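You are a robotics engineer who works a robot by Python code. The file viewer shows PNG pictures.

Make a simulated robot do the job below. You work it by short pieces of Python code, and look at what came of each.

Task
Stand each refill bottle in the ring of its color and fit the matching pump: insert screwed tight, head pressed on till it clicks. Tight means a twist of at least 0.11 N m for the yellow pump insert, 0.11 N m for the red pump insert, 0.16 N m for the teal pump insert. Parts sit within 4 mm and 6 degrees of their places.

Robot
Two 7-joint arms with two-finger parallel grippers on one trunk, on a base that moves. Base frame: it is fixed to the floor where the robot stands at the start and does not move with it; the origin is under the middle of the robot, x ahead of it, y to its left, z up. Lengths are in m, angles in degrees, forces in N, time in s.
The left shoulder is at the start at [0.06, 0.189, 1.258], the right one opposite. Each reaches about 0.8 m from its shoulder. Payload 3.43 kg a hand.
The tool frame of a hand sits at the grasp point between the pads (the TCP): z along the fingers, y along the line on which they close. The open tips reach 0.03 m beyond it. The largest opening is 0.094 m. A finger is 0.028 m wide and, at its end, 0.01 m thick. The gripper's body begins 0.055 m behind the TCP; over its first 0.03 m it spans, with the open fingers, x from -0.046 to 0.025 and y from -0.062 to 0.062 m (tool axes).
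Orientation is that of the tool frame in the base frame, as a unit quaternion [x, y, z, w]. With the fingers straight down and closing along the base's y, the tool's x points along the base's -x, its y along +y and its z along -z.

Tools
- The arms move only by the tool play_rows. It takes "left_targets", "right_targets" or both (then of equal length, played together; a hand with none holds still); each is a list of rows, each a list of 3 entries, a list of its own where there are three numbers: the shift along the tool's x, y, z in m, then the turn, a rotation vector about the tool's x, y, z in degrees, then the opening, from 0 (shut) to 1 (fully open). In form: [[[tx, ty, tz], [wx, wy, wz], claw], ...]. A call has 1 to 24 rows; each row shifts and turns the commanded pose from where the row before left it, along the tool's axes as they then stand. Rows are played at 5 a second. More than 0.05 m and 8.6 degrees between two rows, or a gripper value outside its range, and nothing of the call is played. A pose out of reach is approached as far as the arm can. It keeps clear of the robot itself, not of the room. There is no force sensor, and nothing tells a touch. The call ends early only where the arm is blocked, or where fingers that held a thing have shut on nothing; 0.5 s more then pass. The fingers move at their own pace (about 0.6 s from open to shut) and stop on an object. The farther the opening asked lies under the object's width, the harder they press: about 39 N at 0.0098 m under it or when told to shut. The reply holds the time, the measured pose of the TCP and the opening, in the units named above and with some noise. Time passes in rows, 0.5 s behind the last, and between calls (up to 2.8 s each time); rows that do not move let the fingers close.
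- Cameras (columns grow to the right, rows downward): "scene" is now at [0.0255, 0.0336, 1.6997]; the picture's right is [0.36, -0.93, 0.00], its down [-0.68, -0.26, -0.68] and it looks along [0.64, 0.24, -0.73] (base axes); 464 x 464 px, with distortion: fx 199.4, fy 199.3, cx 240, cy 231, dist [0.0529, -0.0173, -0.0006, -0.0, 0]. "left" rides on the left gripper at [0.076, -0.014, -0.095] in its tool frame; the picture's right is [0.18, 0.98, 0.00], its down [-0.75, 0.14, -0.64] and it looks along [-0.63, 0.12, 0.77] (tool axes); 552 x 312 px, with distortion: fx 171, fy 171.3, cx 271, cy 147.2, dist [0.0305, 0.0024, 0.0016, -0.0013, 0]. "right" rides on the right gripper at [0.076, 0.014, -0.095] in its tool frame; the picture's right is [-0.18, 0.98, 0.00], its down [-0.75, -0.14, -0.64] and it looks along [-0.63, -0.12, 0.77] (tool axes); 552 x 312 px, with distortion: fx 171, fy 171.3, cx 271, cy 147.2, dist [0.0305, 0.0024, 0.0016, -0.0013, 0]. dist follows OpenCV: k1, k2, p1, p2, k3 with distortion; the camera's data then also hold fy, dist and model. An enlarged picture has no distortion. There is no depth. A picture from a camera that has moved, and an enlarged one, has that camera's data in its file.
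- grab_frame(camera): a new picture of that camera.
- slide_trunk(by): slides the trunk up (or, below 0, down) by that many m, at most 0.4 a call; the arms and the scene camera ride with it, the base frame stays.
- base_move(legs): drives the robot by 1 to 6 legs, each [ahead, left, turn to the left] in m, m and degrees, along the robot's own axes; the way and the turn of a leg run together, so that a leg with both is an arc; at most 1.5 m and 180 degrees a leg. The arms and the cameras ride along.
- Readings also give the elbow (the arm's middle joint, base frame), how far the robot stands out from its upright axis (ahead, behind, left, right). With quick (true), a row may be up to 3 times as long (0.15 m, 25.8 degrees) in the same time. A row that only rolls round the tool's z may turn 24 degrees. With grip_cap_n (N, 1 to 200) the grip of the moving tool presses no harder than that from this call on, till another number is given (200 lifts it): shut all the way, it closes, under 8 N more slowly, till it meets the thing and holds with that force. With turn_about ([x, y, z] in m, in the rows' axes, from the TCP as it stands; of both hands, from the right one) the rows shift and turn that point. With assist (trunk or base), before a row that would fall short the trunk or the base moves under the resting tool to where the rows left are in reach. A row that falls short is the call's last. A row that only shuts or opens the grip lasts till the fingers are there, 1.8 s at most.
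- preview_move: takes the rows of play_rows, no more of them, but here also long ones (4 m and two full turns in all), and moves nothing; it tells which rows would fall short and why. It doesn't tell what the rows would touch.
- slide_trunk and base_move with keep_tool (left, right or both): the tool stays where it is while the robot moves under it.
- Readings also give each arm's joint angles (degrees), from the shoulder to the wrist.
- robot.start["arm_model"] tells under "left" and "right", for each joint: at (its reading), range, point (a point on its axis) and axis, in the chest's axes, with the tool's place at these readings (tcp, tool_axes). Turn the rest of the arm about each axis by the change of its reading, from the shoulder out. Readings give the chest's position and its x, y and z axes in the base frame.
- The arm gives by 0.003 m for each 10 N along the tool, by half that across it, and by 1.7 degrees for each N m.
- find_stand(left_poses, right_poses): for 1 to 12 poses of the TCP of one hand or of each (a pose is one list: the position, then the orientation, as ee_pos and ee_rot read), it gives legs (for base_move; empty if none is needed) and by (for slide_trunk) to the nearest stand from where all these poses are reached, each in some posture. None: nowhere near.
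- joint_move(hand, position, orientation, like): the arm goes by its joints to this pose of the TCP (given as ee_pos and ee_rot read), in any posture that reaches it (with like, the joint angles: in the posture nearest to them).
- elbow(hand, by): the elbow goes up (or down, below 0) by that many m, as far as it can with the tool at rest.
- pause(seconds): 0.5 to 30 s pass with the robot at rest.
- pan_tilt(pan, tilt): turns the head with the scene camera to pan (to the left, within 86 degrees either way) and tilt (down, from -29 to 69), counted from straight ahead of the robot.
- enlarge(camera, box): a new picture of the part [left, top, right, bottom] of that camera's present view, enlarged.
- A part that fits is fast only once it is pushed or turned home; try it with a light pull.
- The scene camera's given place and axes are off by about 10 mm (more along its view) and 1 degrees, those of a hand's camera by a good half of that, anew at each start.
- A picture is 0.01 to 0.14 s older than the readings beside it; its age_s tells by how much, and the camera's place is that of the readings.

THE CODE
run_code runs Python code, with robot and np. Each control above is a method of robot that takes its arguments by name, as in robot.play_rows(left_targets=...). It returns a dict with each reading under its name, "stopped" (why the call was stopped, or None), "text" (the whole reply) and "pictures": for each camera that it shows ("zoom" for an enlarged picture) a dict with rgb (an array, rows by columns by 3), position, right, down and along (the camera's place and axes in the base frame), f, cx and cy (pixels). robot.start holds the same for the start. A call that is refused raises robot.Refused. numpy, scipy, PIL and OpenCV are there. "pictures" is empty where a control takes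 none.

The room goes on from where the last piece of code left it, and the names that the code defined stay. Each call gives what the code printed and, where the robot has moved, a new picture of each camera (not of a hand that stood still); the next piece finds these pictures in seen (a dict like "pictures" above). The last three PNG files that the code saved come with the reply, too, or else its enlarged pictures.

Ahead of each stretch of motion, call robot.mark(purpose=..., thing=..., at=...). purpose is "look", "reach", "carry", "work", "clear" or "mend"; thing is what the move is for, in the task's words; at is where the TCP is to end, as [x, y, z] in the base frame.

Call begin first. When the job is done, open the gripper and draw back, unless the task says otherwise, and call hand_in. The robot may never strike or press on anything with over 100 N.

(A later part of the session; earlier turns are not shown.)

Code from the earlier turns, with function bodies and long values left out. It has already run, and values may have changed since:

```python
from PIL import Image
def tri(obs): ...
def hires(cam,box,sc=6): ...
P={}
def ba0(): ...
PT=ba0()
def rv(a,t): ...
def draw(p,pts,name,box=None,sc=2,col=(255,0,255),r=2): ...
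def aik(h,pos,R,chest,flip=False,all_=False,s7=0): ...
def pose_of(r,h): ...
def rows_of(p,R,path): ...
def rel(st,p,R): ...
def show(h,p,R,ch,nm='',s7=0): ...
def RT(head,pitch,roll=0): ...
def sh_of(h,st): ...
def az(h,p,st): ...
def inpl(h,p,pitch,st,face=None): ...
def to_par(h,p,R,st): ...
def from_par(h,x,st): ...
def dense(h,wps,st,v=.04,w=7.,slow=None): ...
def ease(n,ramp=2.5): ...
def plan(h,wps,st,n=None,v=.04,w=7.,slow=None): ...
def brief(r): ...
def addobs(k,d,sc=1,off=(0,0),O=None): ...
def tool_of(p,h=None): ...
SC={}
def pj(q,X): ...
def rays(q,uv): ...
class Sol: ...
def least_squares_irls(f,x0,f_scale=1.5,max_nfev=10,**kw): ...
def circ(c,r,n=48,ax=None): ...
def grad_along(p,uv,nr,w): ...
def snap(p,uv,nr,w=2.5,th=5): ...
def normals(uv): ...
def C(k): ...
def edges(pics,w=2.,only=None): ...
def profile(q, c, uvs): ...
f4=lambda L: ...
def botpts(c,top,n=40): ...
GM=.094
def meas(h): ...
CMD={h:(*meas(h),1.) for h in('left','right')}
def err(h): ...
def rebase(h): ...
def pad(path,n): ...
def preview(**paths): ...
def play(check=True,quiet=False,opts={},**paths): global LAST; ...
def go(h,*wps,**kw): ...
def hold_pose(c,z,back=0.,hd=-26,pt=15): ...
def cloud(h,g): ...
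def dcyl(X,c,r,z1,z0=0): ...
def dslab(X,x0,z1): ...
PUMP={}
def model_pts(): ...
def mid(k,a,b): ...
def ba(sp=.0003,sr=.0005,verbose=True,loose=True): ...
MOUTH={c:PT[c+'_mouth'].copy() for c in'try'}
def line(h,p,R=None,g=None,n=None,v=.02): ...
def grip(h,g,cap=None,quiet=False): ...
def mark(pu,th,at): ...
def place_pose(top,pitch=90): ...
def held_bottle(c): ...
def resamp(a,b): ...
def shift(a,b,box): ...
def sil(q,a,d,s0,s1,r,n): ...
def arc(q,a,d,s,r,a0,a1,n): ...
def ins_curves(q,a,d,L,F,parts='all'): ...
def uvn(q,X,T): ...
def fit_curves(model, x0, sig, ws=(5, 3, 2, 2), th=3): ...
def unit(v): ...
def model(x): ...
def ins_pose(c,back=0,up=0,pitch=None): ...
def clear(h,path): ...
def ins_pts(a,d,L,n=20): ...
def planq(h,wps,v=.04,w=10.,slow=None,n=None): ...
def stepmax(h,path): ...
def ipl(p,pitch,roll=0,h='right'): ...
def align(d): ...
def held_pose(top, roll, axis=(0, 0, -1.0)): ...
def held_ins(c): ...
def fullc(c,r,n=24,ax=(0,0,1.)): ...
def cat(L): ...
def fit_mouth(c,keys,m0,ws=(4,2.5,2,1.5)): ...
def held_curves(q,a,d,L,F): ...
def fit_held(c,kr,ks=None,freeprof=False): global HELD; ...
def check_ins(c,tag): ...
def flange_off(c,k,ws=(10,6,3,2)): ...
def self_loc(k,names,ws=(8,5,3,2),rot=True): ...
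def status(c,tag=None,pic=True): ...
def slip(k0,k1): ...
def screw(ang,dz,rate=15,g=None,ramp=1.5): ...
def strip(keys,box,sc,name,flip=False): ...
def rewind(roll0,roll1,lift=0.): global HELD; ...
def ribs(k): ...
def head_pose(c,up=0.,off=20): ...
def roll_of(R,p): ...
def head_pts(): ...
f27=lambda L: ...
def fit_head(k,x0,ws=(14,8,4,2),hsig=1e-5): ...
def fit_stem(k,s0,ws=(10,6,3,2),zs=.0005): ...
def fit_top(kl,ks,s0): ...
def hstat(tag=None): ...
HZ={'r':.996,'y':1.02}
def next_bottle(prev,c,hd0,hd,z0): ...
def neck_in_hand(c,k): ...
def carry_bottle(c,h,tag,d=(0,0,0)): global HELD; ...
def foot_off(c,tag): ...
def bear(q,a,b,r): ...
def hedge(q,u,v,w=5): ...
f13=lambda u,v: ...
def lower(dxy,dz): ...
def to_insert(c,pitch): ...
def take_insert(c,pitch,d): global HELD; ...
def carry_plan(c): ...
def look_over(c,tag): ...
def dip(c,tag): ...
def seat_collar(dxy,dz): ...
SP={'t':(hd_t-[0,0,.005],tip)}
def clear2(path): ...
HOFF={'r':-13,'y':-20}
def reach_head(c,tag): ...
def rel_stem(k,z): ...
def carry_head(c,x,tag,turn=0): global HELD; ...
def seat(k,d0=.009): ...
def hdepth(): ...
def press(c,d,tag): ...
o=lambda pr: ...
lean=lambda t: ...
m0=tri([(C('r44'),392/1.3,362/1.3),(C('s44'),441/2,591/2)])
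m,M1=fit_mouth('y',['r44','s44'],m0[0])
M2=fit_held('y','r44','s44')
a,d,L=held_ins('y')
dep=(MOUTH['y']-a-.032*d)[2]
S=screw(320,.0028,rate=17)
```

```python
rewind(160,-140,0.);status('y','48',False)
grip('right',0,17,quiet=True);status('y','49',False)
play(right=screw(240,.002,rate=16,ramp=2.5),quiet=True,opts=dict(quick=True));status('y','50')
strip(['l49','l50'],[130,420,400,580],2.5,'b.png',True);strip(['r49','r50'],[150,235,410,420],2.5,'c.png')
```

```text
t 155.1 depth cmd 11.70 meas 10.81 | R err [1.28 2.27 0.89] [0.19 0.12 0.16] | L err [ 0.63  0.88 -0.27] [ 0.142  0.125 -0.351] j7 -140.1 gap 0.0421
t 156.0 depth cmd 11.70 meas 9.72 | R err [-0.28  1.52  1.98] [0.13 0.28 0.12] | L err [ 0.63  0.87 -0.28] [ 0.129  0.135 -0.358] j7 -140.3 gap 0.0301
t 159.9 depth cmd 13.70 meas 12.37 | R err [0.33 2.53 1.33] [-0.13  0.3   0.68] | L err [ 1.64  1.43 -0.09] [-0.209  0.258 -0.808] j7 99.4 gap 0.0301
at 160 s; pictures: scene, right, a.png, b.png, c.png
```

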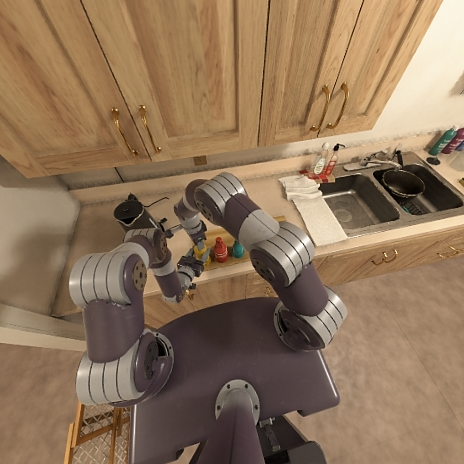

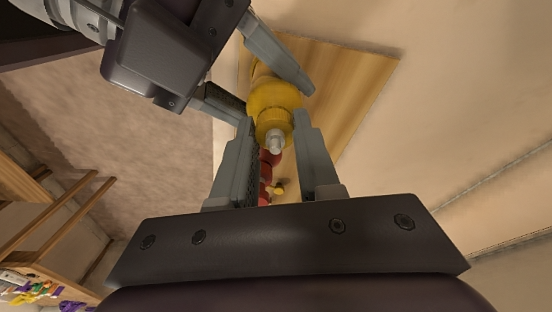

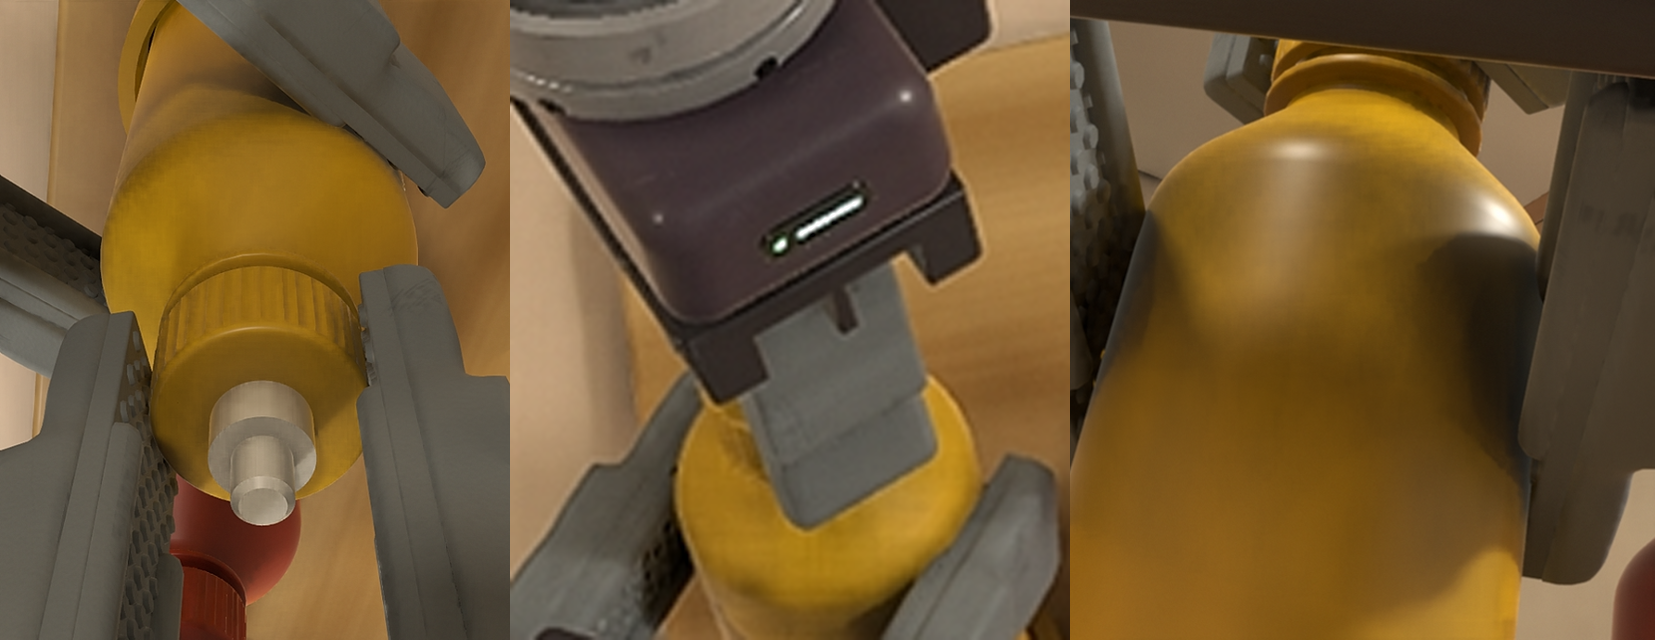

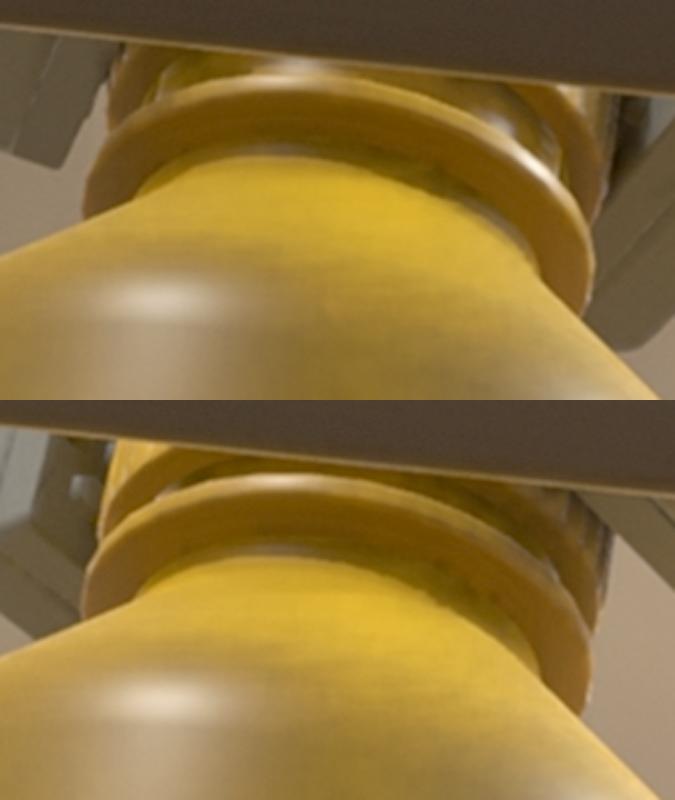

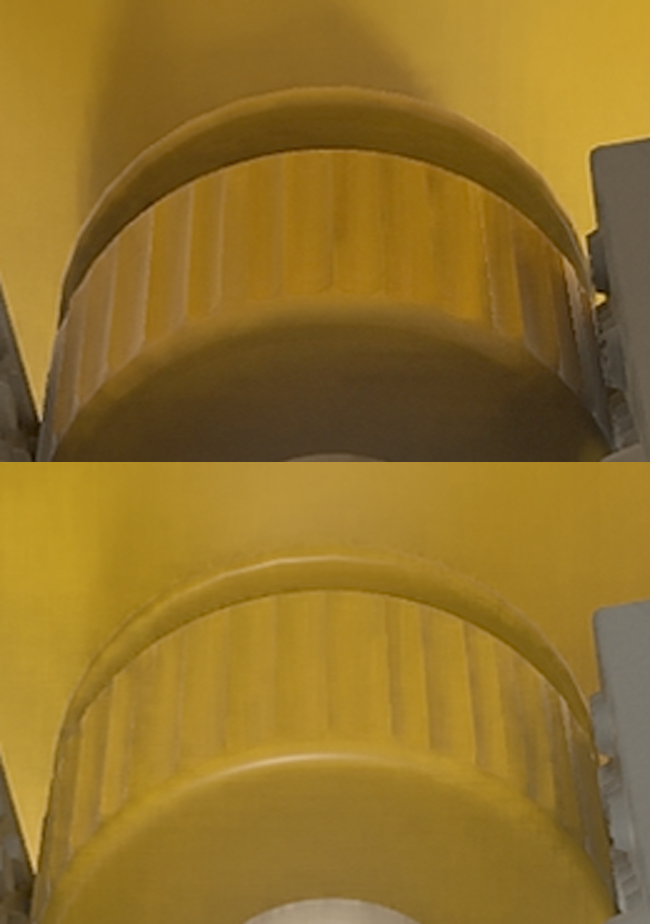

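```python
for off in(-22,-10,0,20): print(off,clear2([(*head_pose('y',u,off),.042/GM) for u in np.arange(0,.14,.01)]))
OFF=np.array([.0004,.0017,0]);HOFF['y']=-22
x,STEM=reach_head('y','51');print(err('left'))
```

```text
-22 {'tspout': (0.0283, 1, 3), 'tpump': (0.0328, 1, 0), 'rspout': (0.1183, 6, 0), 'rpump': (0.0935, 0, 0)}
-10 {'tspout': (0.008, 0, 3), 'tpump': (0.0291, 0, 3), 'rspout': (0.1064, 3, 3), 'rpump': (0.0912, 0, 0)}
0 {'tspout': (-0.0022, 0, 3), 'tpump': (0.0148, 0, 3), 'rspout': (0.0913, 0, 3), 'rpump': (0.082, 0, 3)}
20 {'tspout': (-0.004, 0, 3), 'tpump': (0.0, 0, 3), 'rspout': (0.0716, 3, 3), 'rpump': (0.0555, 0, 3)}
(19, np.float64(0.03242167083110015), np.float64(8.633793272098867))
{'tspout': (0.0299, 18, 3), 'tpump': (0.0338, 18, 0), 'rspout': (0.0221, 5, 5), 'rpump': (0.0194, 6, 5)}
right {'counter': (0.0217, 16, 'finger'), 'board': (0.0089, 16, 'finger'), 'rpump': (0.0164, 4, 'finger'), 'yhead': (0.0063, 15, 'finger')}
[[ 0.      0.      0.0061]
 [ 0.      0.      0.0253]
 [ 0.     -0.      0.042 ]
 [ 0.0024 -0.0073  0.042 ]
 [ 0.0082 -0.025   0.0418]
 [ 0.0165 -0.0503  0.0416]]
t 164.7 rows 19 chest z 1.355
  right cmd [0.7089 0.3527 0.9617] err mm [-0.37  1.78 -0.22] deg [0.08 0.38 0.09] gap 0.0417 [1.6, 62.3, 29.3, 60.4, 0.3, 28.2, -5.9]
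fit n 64 median px 0.02
head [-2.05  0.18 16.71 -3.93 -1.64 22.  ] [0.13 0.04 0.2  2.72 5.09 0.01]
fit n 49 median px 0.24
top [0.6295 0.6012 1.0971] [0.16 0.2  0.8 ] [0.13 0.06 0.14]
(array([1.182 , 0.3194, 1.0416]), array([ 0.1329,  0.1764, -0.3323]))
at 165 s; pictures: scene, right, a.png, b.png, c.png
```

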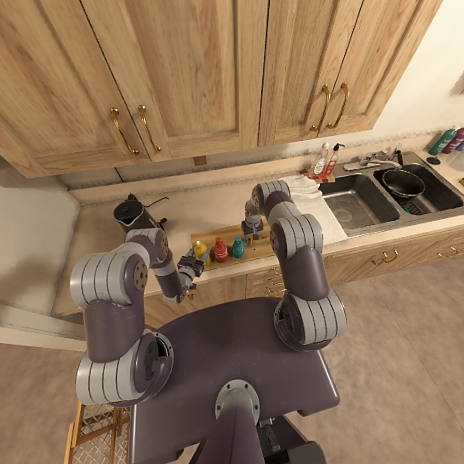

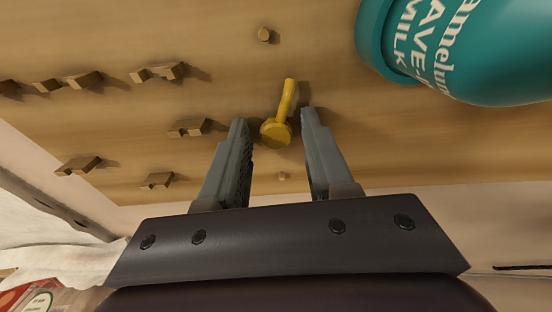

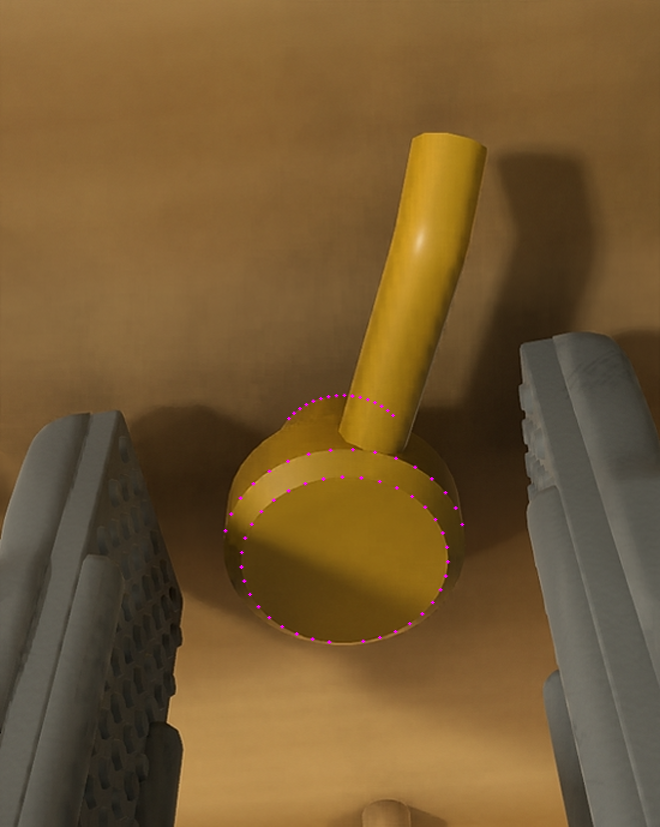

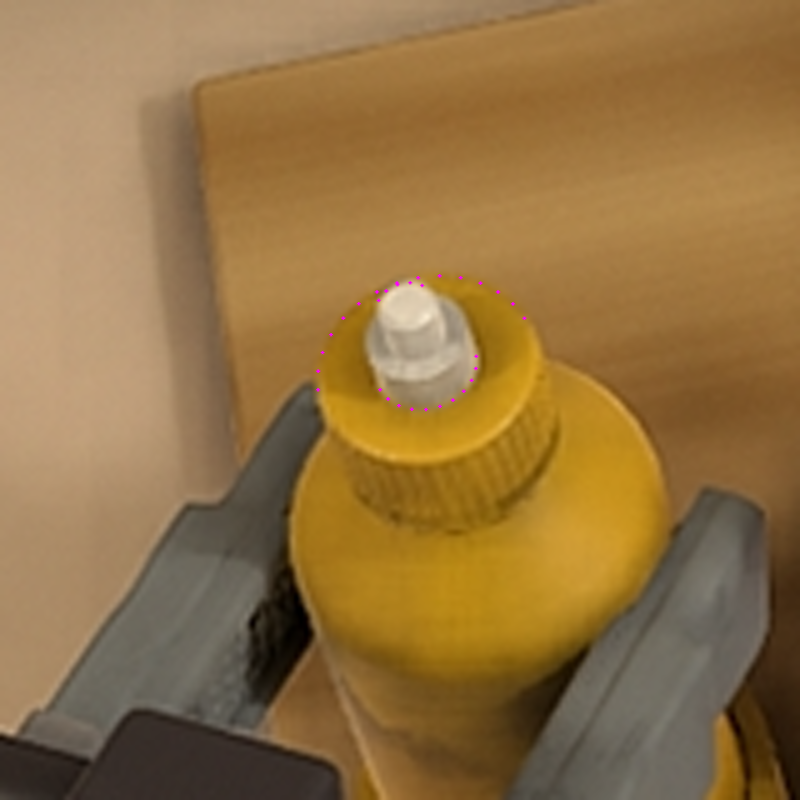

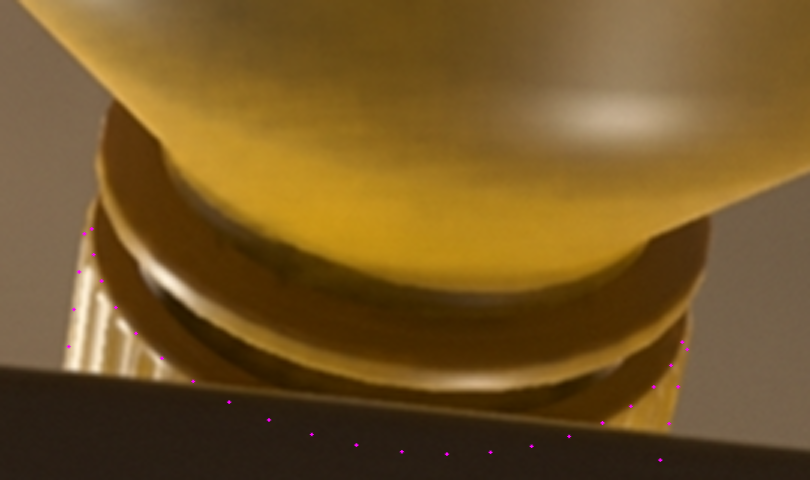

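```python
d=carry_head('y',x,'52',30)
```

```text
t 166.0 rows 4 chest z 1.355
  right cmd [0.7099 0.3529 0.9617] err mm [0.53 1.16 1.12] deg [0.12 0.21 0.09] gap 0.0242 [1.5, 62.1, 29.3, 60.5, 0.2, 28.2, -5.8]
fit n 56 median px 0.04
head [-1.78 -0.11 16.39 -4.57 -2.2  22.  ] [0.14 0.05 0.21 2.75 5.31 0.01]
(18, np.float64(0.030284613082095197), np.float64(6.206580746793502)) {'tspout': (0.0297, 0, 3), 'tpump': (0.0342, 0, 0), 'rspout': (0.0342, 12, 4), 'rpump': (0.0316, 11, 4)}
[[0.712, 0.353, 0.929], [0.712, 0.353, 0.944], [0.712, 0.352, 0.972], [0.712, 0.35, 0.999], [0.712, 0.348, 1.024], [0.71, 0.352, 1.046], [0.706, 0.367, 1.07], [0.699, 0.388, 1.09], [0.692, 0.412, 1.104], [0.685, 0.433, 1.108], [0.678, 0.456, 1.109], [0.669, 0.481, 1.109], [0.66, 0.507, 1.11], [0.652, 0.533, 1.11], [0.643, 0.558, 1.111], [0.635, 0.581, 1.109], [0.631, 0.595, 1.103], [0.629, 0.599, 1.102]]
t 170.2 rows 18 chest z 1.3561
  right cmd [0.6277 0.5985 1.14  ] err mm [0.56 3.87 2.13] deg [-0.21  0.25  0.25] gap 0.0242 [-31.4, 36.8, 26.3, 74.5, 0.0, 42.9, -2.9]
fit n 56 median px 0.13
head [-1.55 -0.03 16.01 -6.03 -0.26 22.  ] [0.16 0.05 0.25 2.65 4.54 0.01]
fit n 37 median px 0.29
stem seen [0.7 1.6] sleeve-stem [-0.93  0.41  7.  ]
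sleeve bottom - stem top [-0.2316  2.014   7.0009]
at 170 s; pictures: scene, right, a.png, b.png
```

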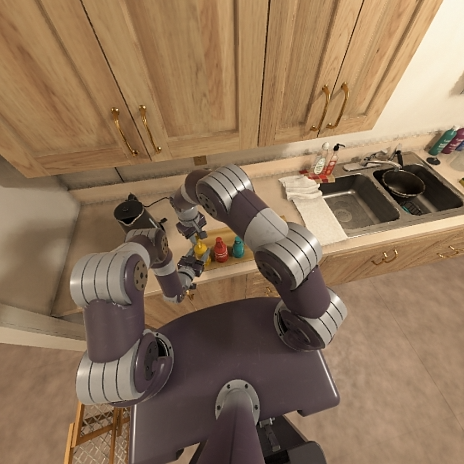

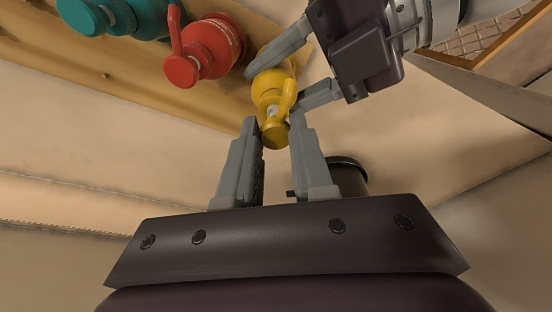

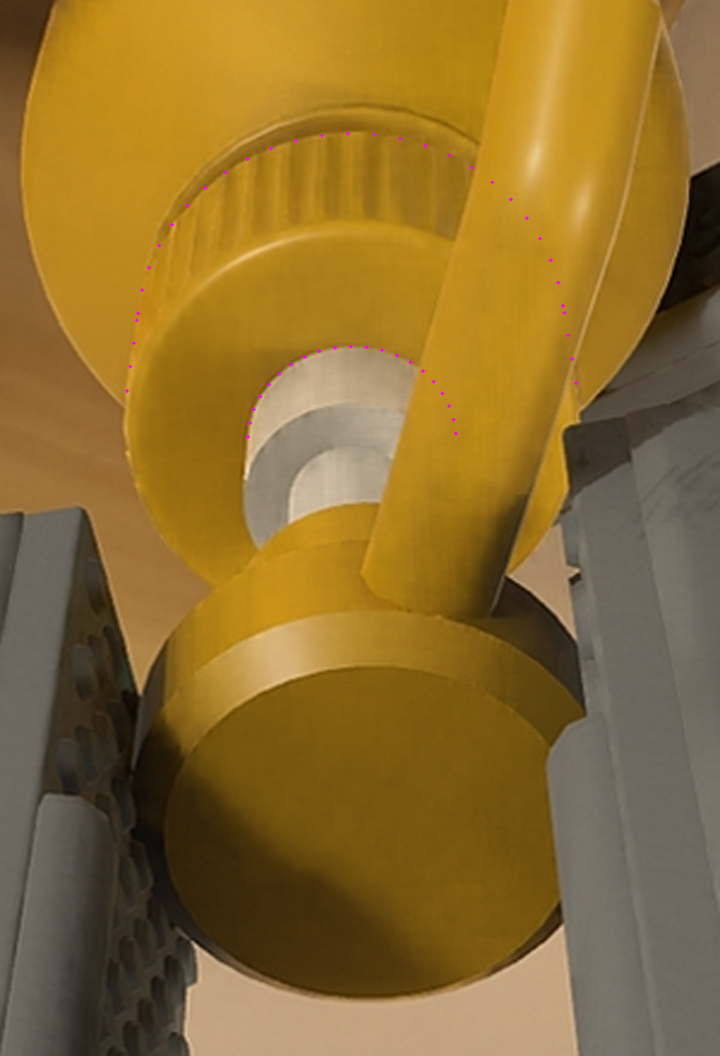

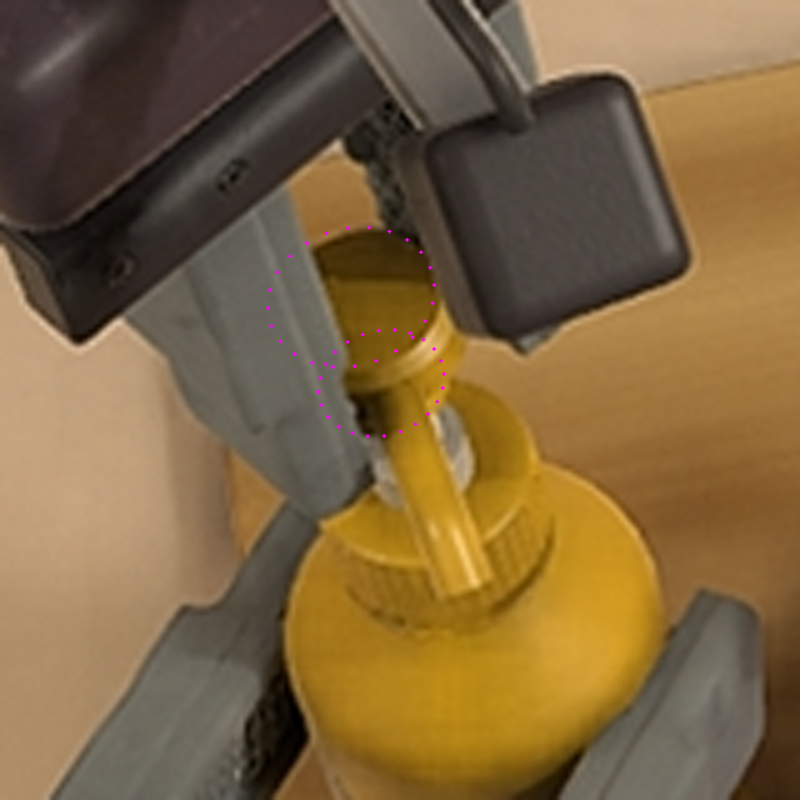

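```python
press('y',np.array([-.0008,.0007,.0063]),'53')
```

```text
t 171.3 head depth cmd 5.92 meas 2.34 | R err [0.18 1.99 3.58] [-0.17  0.3   0.31] | L err [0.55 0.89 0.1 ] [ 0.07  0.06 -0.38] gap 0.0242
Traceback (most recent call last):
  File "code89", line 2, in <module>
    press('y',np.array([-.0008,.0007,.0063]),'53')
    ~~~~~^^^^^^^^^^^^^^^^^^^^^^^^^^^^^^^^^^^^^^^^^
  File "code75", line 12, in press
    assert hdepth()>.0025
           ^^^^^^^^^^^^^^
AssertionError
at 171 s; pictures: scene, right
```

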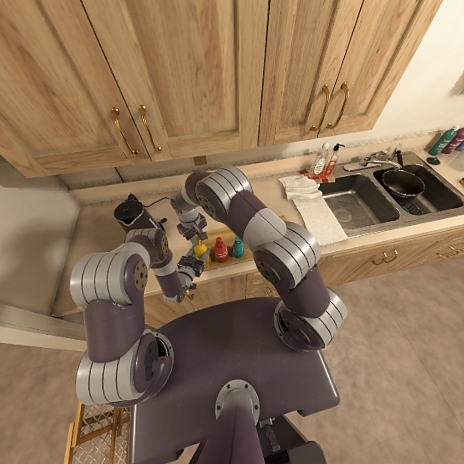

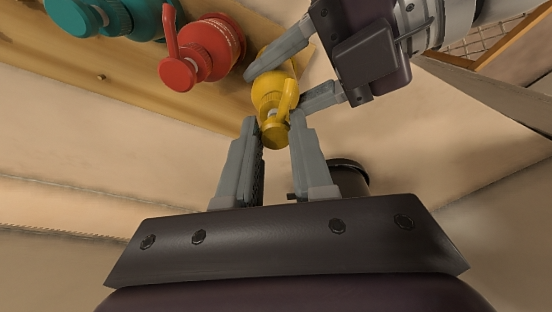

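```python
d=hstat('53');seat('r53',.0025)
```

```text
t 171.3 head depth cmd 5.92 meas 2.34 | R err [0.18 1.99 3.58] [-0.17  0.3   0.31] | L err [0.55 0.89 0.1 ] [ 0.07  0.06 -0.38] gap 0.0242
fit n 44 median px 0.89
head [ 1.81  0.48 11.16 54.93  1.79 22.  ] [0.2  0.07 0.3  3.73 6.7  0.01]
fit n 40 median px 0.37
stem seen [-0.16 -0.22] sleeve-stem [ 0.06 -0.11 -2.34]
fit n 56 median px 0.11
head [-1.49 -0.01 15.93 -4.67  1.69 22.  ] [0.17 0.06 0.26 2.75 5.36 0.01]
fit n 29 median px 0.26
r53 coaxial depth mm [2.73 0.04]
at 171 s; pictures: a.png
```

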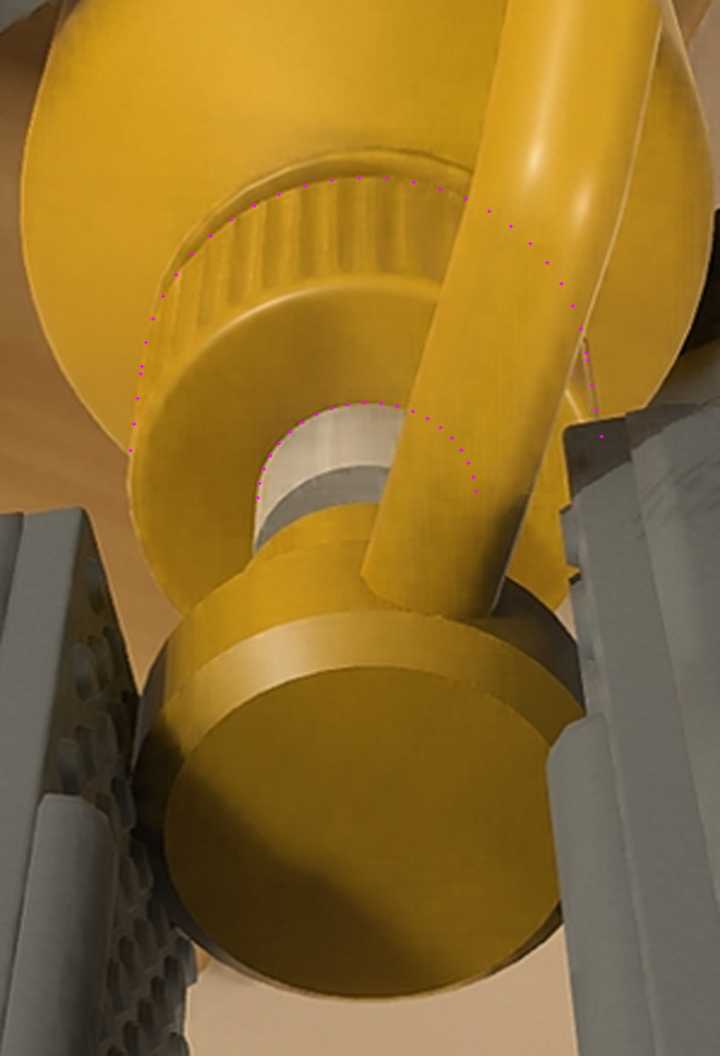

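```python
play(right=line('right',CMD['right'][0]+[-.0002,-.0002,-.0125],n=6),quiet=True);hstat('54');seat('r54')
assert hdepth()>.0078
play(right=line('right',CMD['right'][0]+[0,0,.0115],n=4),quiet=True);hstat('55');seat('r55')
strip(['r54','r55'],[150,180,420,400],2.5,'b.png')
```

```text
t 172.5 head depth cmd 18.42 meas 9.44 | R err [1.98 3.4  8.98] [-0.01  0.14  0.26] | L err [ 0.83  0.86 -0.05] [ 0.02  0.21 -0.31] gap 0.0242
fit n 57 median px 0.12
head [-1.64 -0.05 16.16 -5.13 -0.73 22.  ] [0.15 0.05 0.24 2.75 5.36 0.01]
fit n 39 median px 0.22
stem seen [1.24 0.88] sleeve-stem [ 0.37  0.1  -9.44]
fit n 57 median px 0.11
head [-1.6  -0.04 16.09 -5.29 -1.25 22.  ] [0.15 0.05 0.24 2.75 5.37 0.01]
fit n 29 median px 0.19
r54 coaxial depth mm [8.74 0.1 ]
t 173.6 head depth cmd 6.92 meas 7.21 | R err [-0.54  2.36 -0.28] [-0.25  0.4   0.39] | L err [1.87 0.59 1.9 ] [ 0.3   0.36 -0.43] gap 0.0242
fit n 58 median px 0.11
head [-1.61 -0.03 16.1  -4.78  0.03 22.  ] [0.15 0.05 0.23 2.65 4.55 0.01]
fit n 36 median px 0.56
stem seen [-0.47  0.15] sleeve-stem [-0.61 -0.36 -7.21]
fit n 58 median px 0.14
head [-1.61 -0.04 16.11 -4.9   0.12 22.  ] [0.15 0.05 0.23 2.64 4.5  0.01]
fit n 30 median px 0.17
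r55 coaxial depth mm [8.86 0.1 ]
at 174 s; pictures: scene, right, a.png, b.png
```

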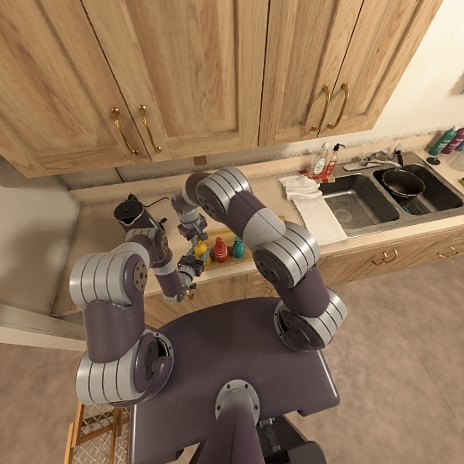

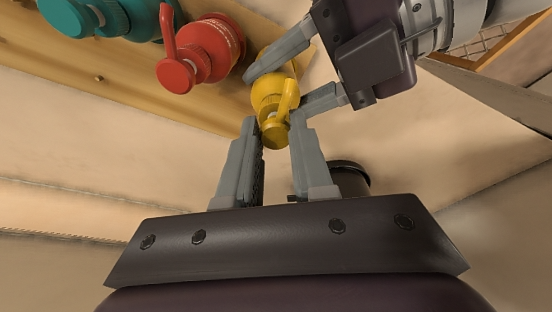

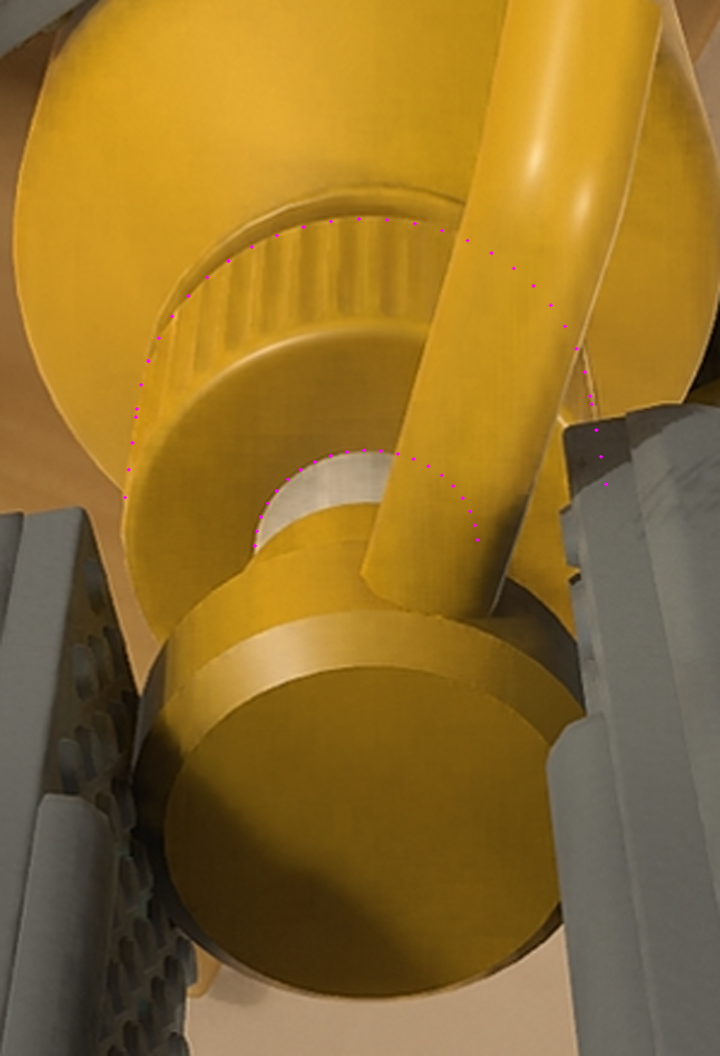

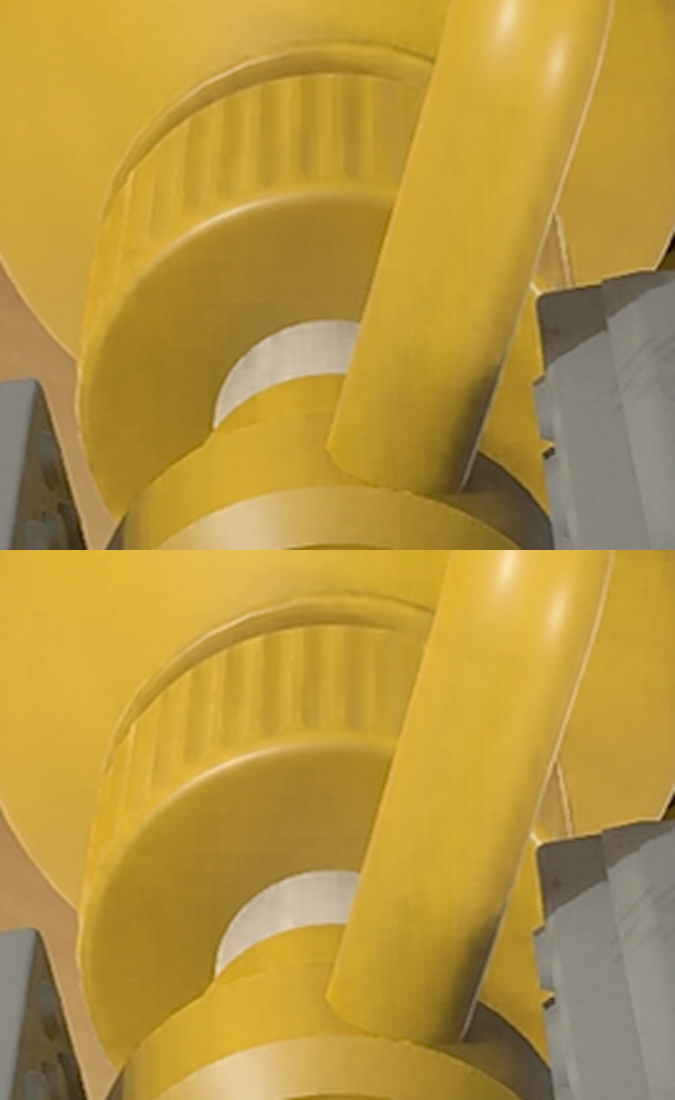

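```python
PUMP['y']=196;h0=STEM+[0,0,.008];SP['y']=(h0,h0+.041*rv([0,0,1],196)[:,0]-[0,0,.005])
g=.046/GM;gl=.069/GM;p,R,_=CMD['right'];pe=np.array([.565,.50,1.225])
mark('clear','yellow pump head',pe)
play(check=False,quiet=True,right=[(p,R,g)],left=[(*CMD['left'][:2],gl)])
Rr=planq('right',[(p+[0,0,.035],R,g),(*ipl(pe,88),1)],v=.022)
L=planq('left',[(*hold_pose(PT['y_ring'],HZ['y'],b),gl) for b in(.02,.04,.06)]+[(hold_pose(PT['y_ring'],HZ['y'],.085)[0]+[0,.03,.01],RT(-26,18),1)],n=len(Rr))
print(stepmax('right',Rr),clear2(Rr),clear2(L));clear('left',L)
play(right=Rr,left=L)
P['s60']=hires('scene',[178,205,300,292]);P['r60']=hires('right',[170,15,400,150]);P['l60']=hires('left',[100,0,310,190],5)
G=np.vstack([circ(np.r_[PT[c+'_ring'][:2],PT[c+'_mouth'][2]+.0306],.013,24) for c in'try']+[circ(PT[c+'_ring'],SC[c+'_ro']) for c in'try'])
draw(C('s60'),G,'a.png',None,2,r=1);draw(C('r60'),G,'b.png',None,1.1,r=1);Image.fromarray(P['l60']['rgb'][::-1,::-1]).save('c.png')
```

```text
(11, np.float64(0.026918809352145898), np.float64(2.483255912470535)) {'tspout': (0.1286, 0, 5), 'tpump': (0.1179, 0, 5), 'rspout': (0.044, 0, 5), 'rpump': (0.0336, 0, 5), 'yspout': (0.0085, 0, 4), 'ypump': (0.0084, 0, 4)} {'tspout': (0.1144, 0, 5), 'tpump': (0.0967, 0, 5), 'rspout': (0.0552, 0, 5), 'rpump': (0.0103, 0, 5), 'yspout': (0.0301, 0, 1), 'ypump': (0.0073, 1, 4)}
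left {'rbot': (0.013, 0, 'finger'), 'ybot': (0.0072, 1, 'finger'), 'ypump': (0.0184, 1, 'finger')}
t 177.5 rows 11 chest z 1.3551
  right cmd [0.565 0.5   1.225] err mm [1.93 2.49 2.77] deg [-0.04  0.25  0.39] gap 0.0943 [-24.0, 7.2, 31.3, 101.0, 0.1, 38.7, -0.4]
  left cmd [0.5423 0.6724 1.0561] err mm [ 1.02 -1.11 -0.28] deg [ 0.27  0.02 -0.16] gap 0.0916 [13.8, 41.5, 72.4, 92.3, -41.3, -91.3, -18.1]
at 177 s; pictures: scene, right, left, a.png, b.png, c.png
```

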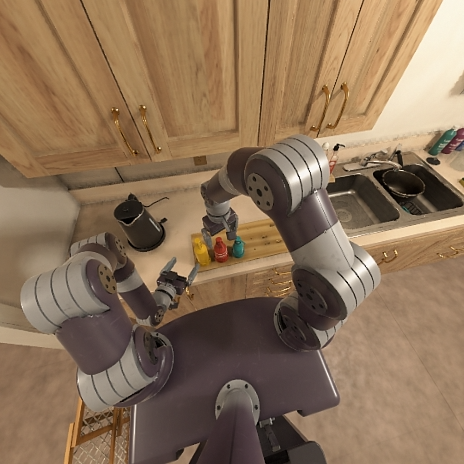

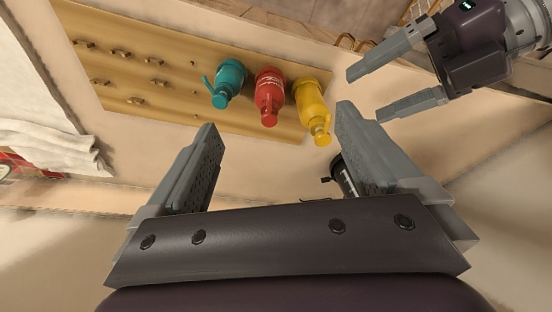

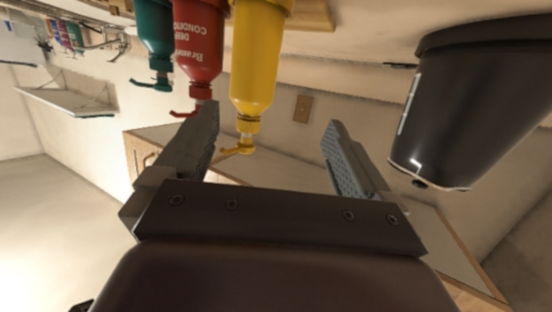

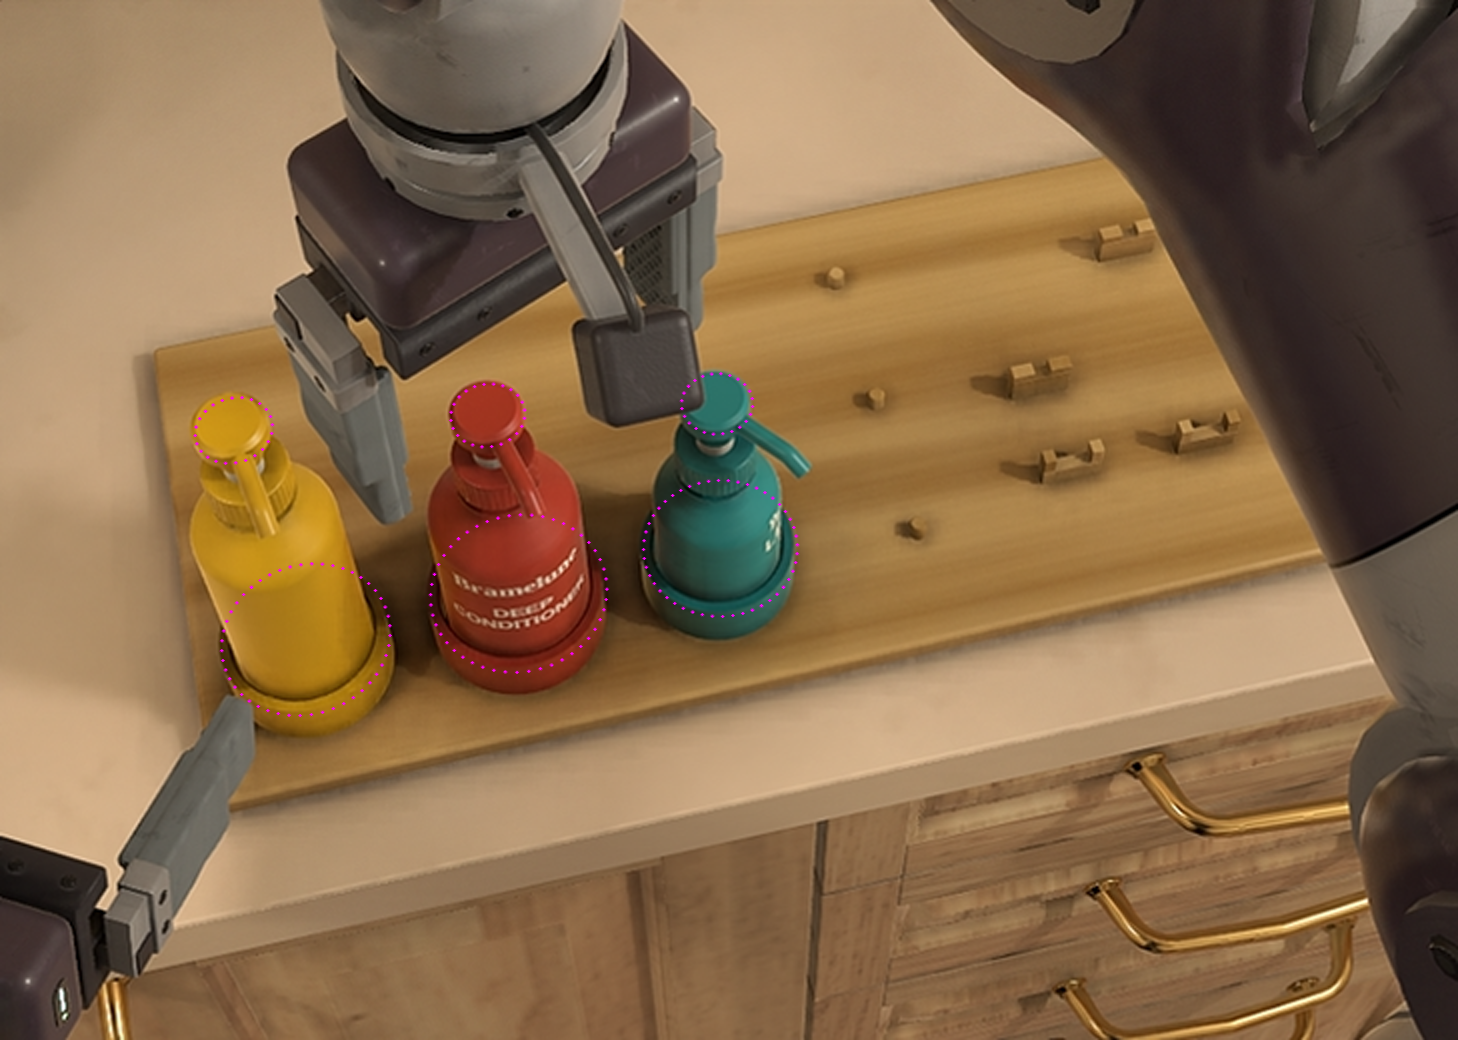

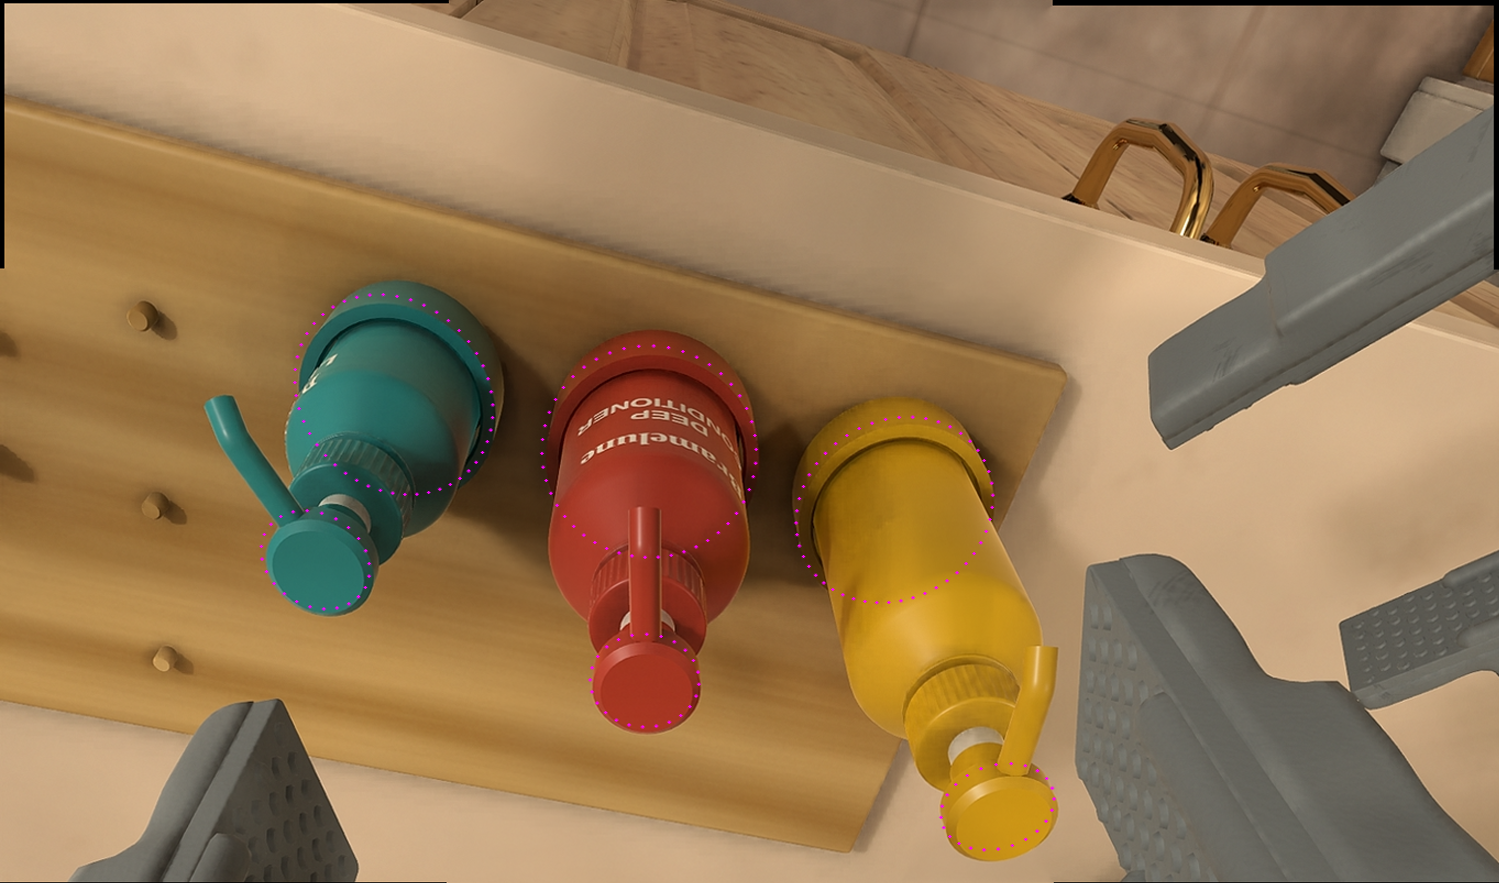

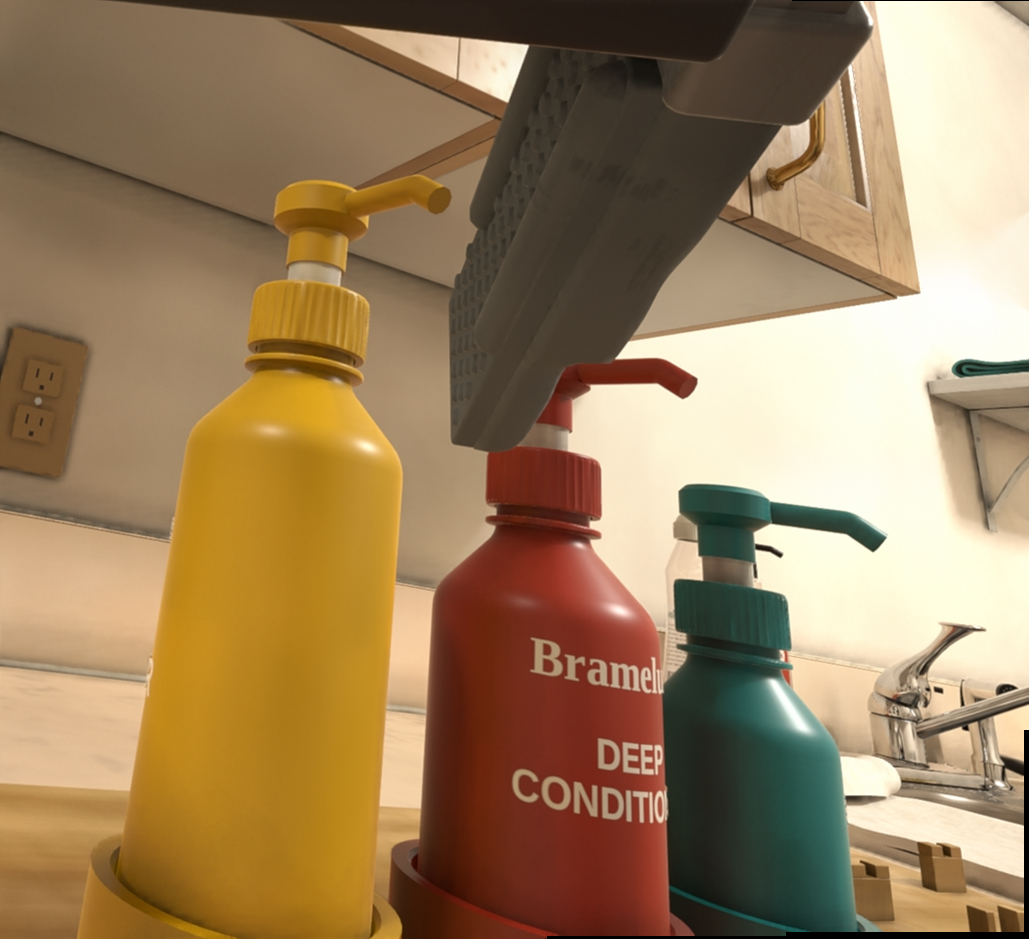

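Request:
hand_in()

```text
Handed in.
```

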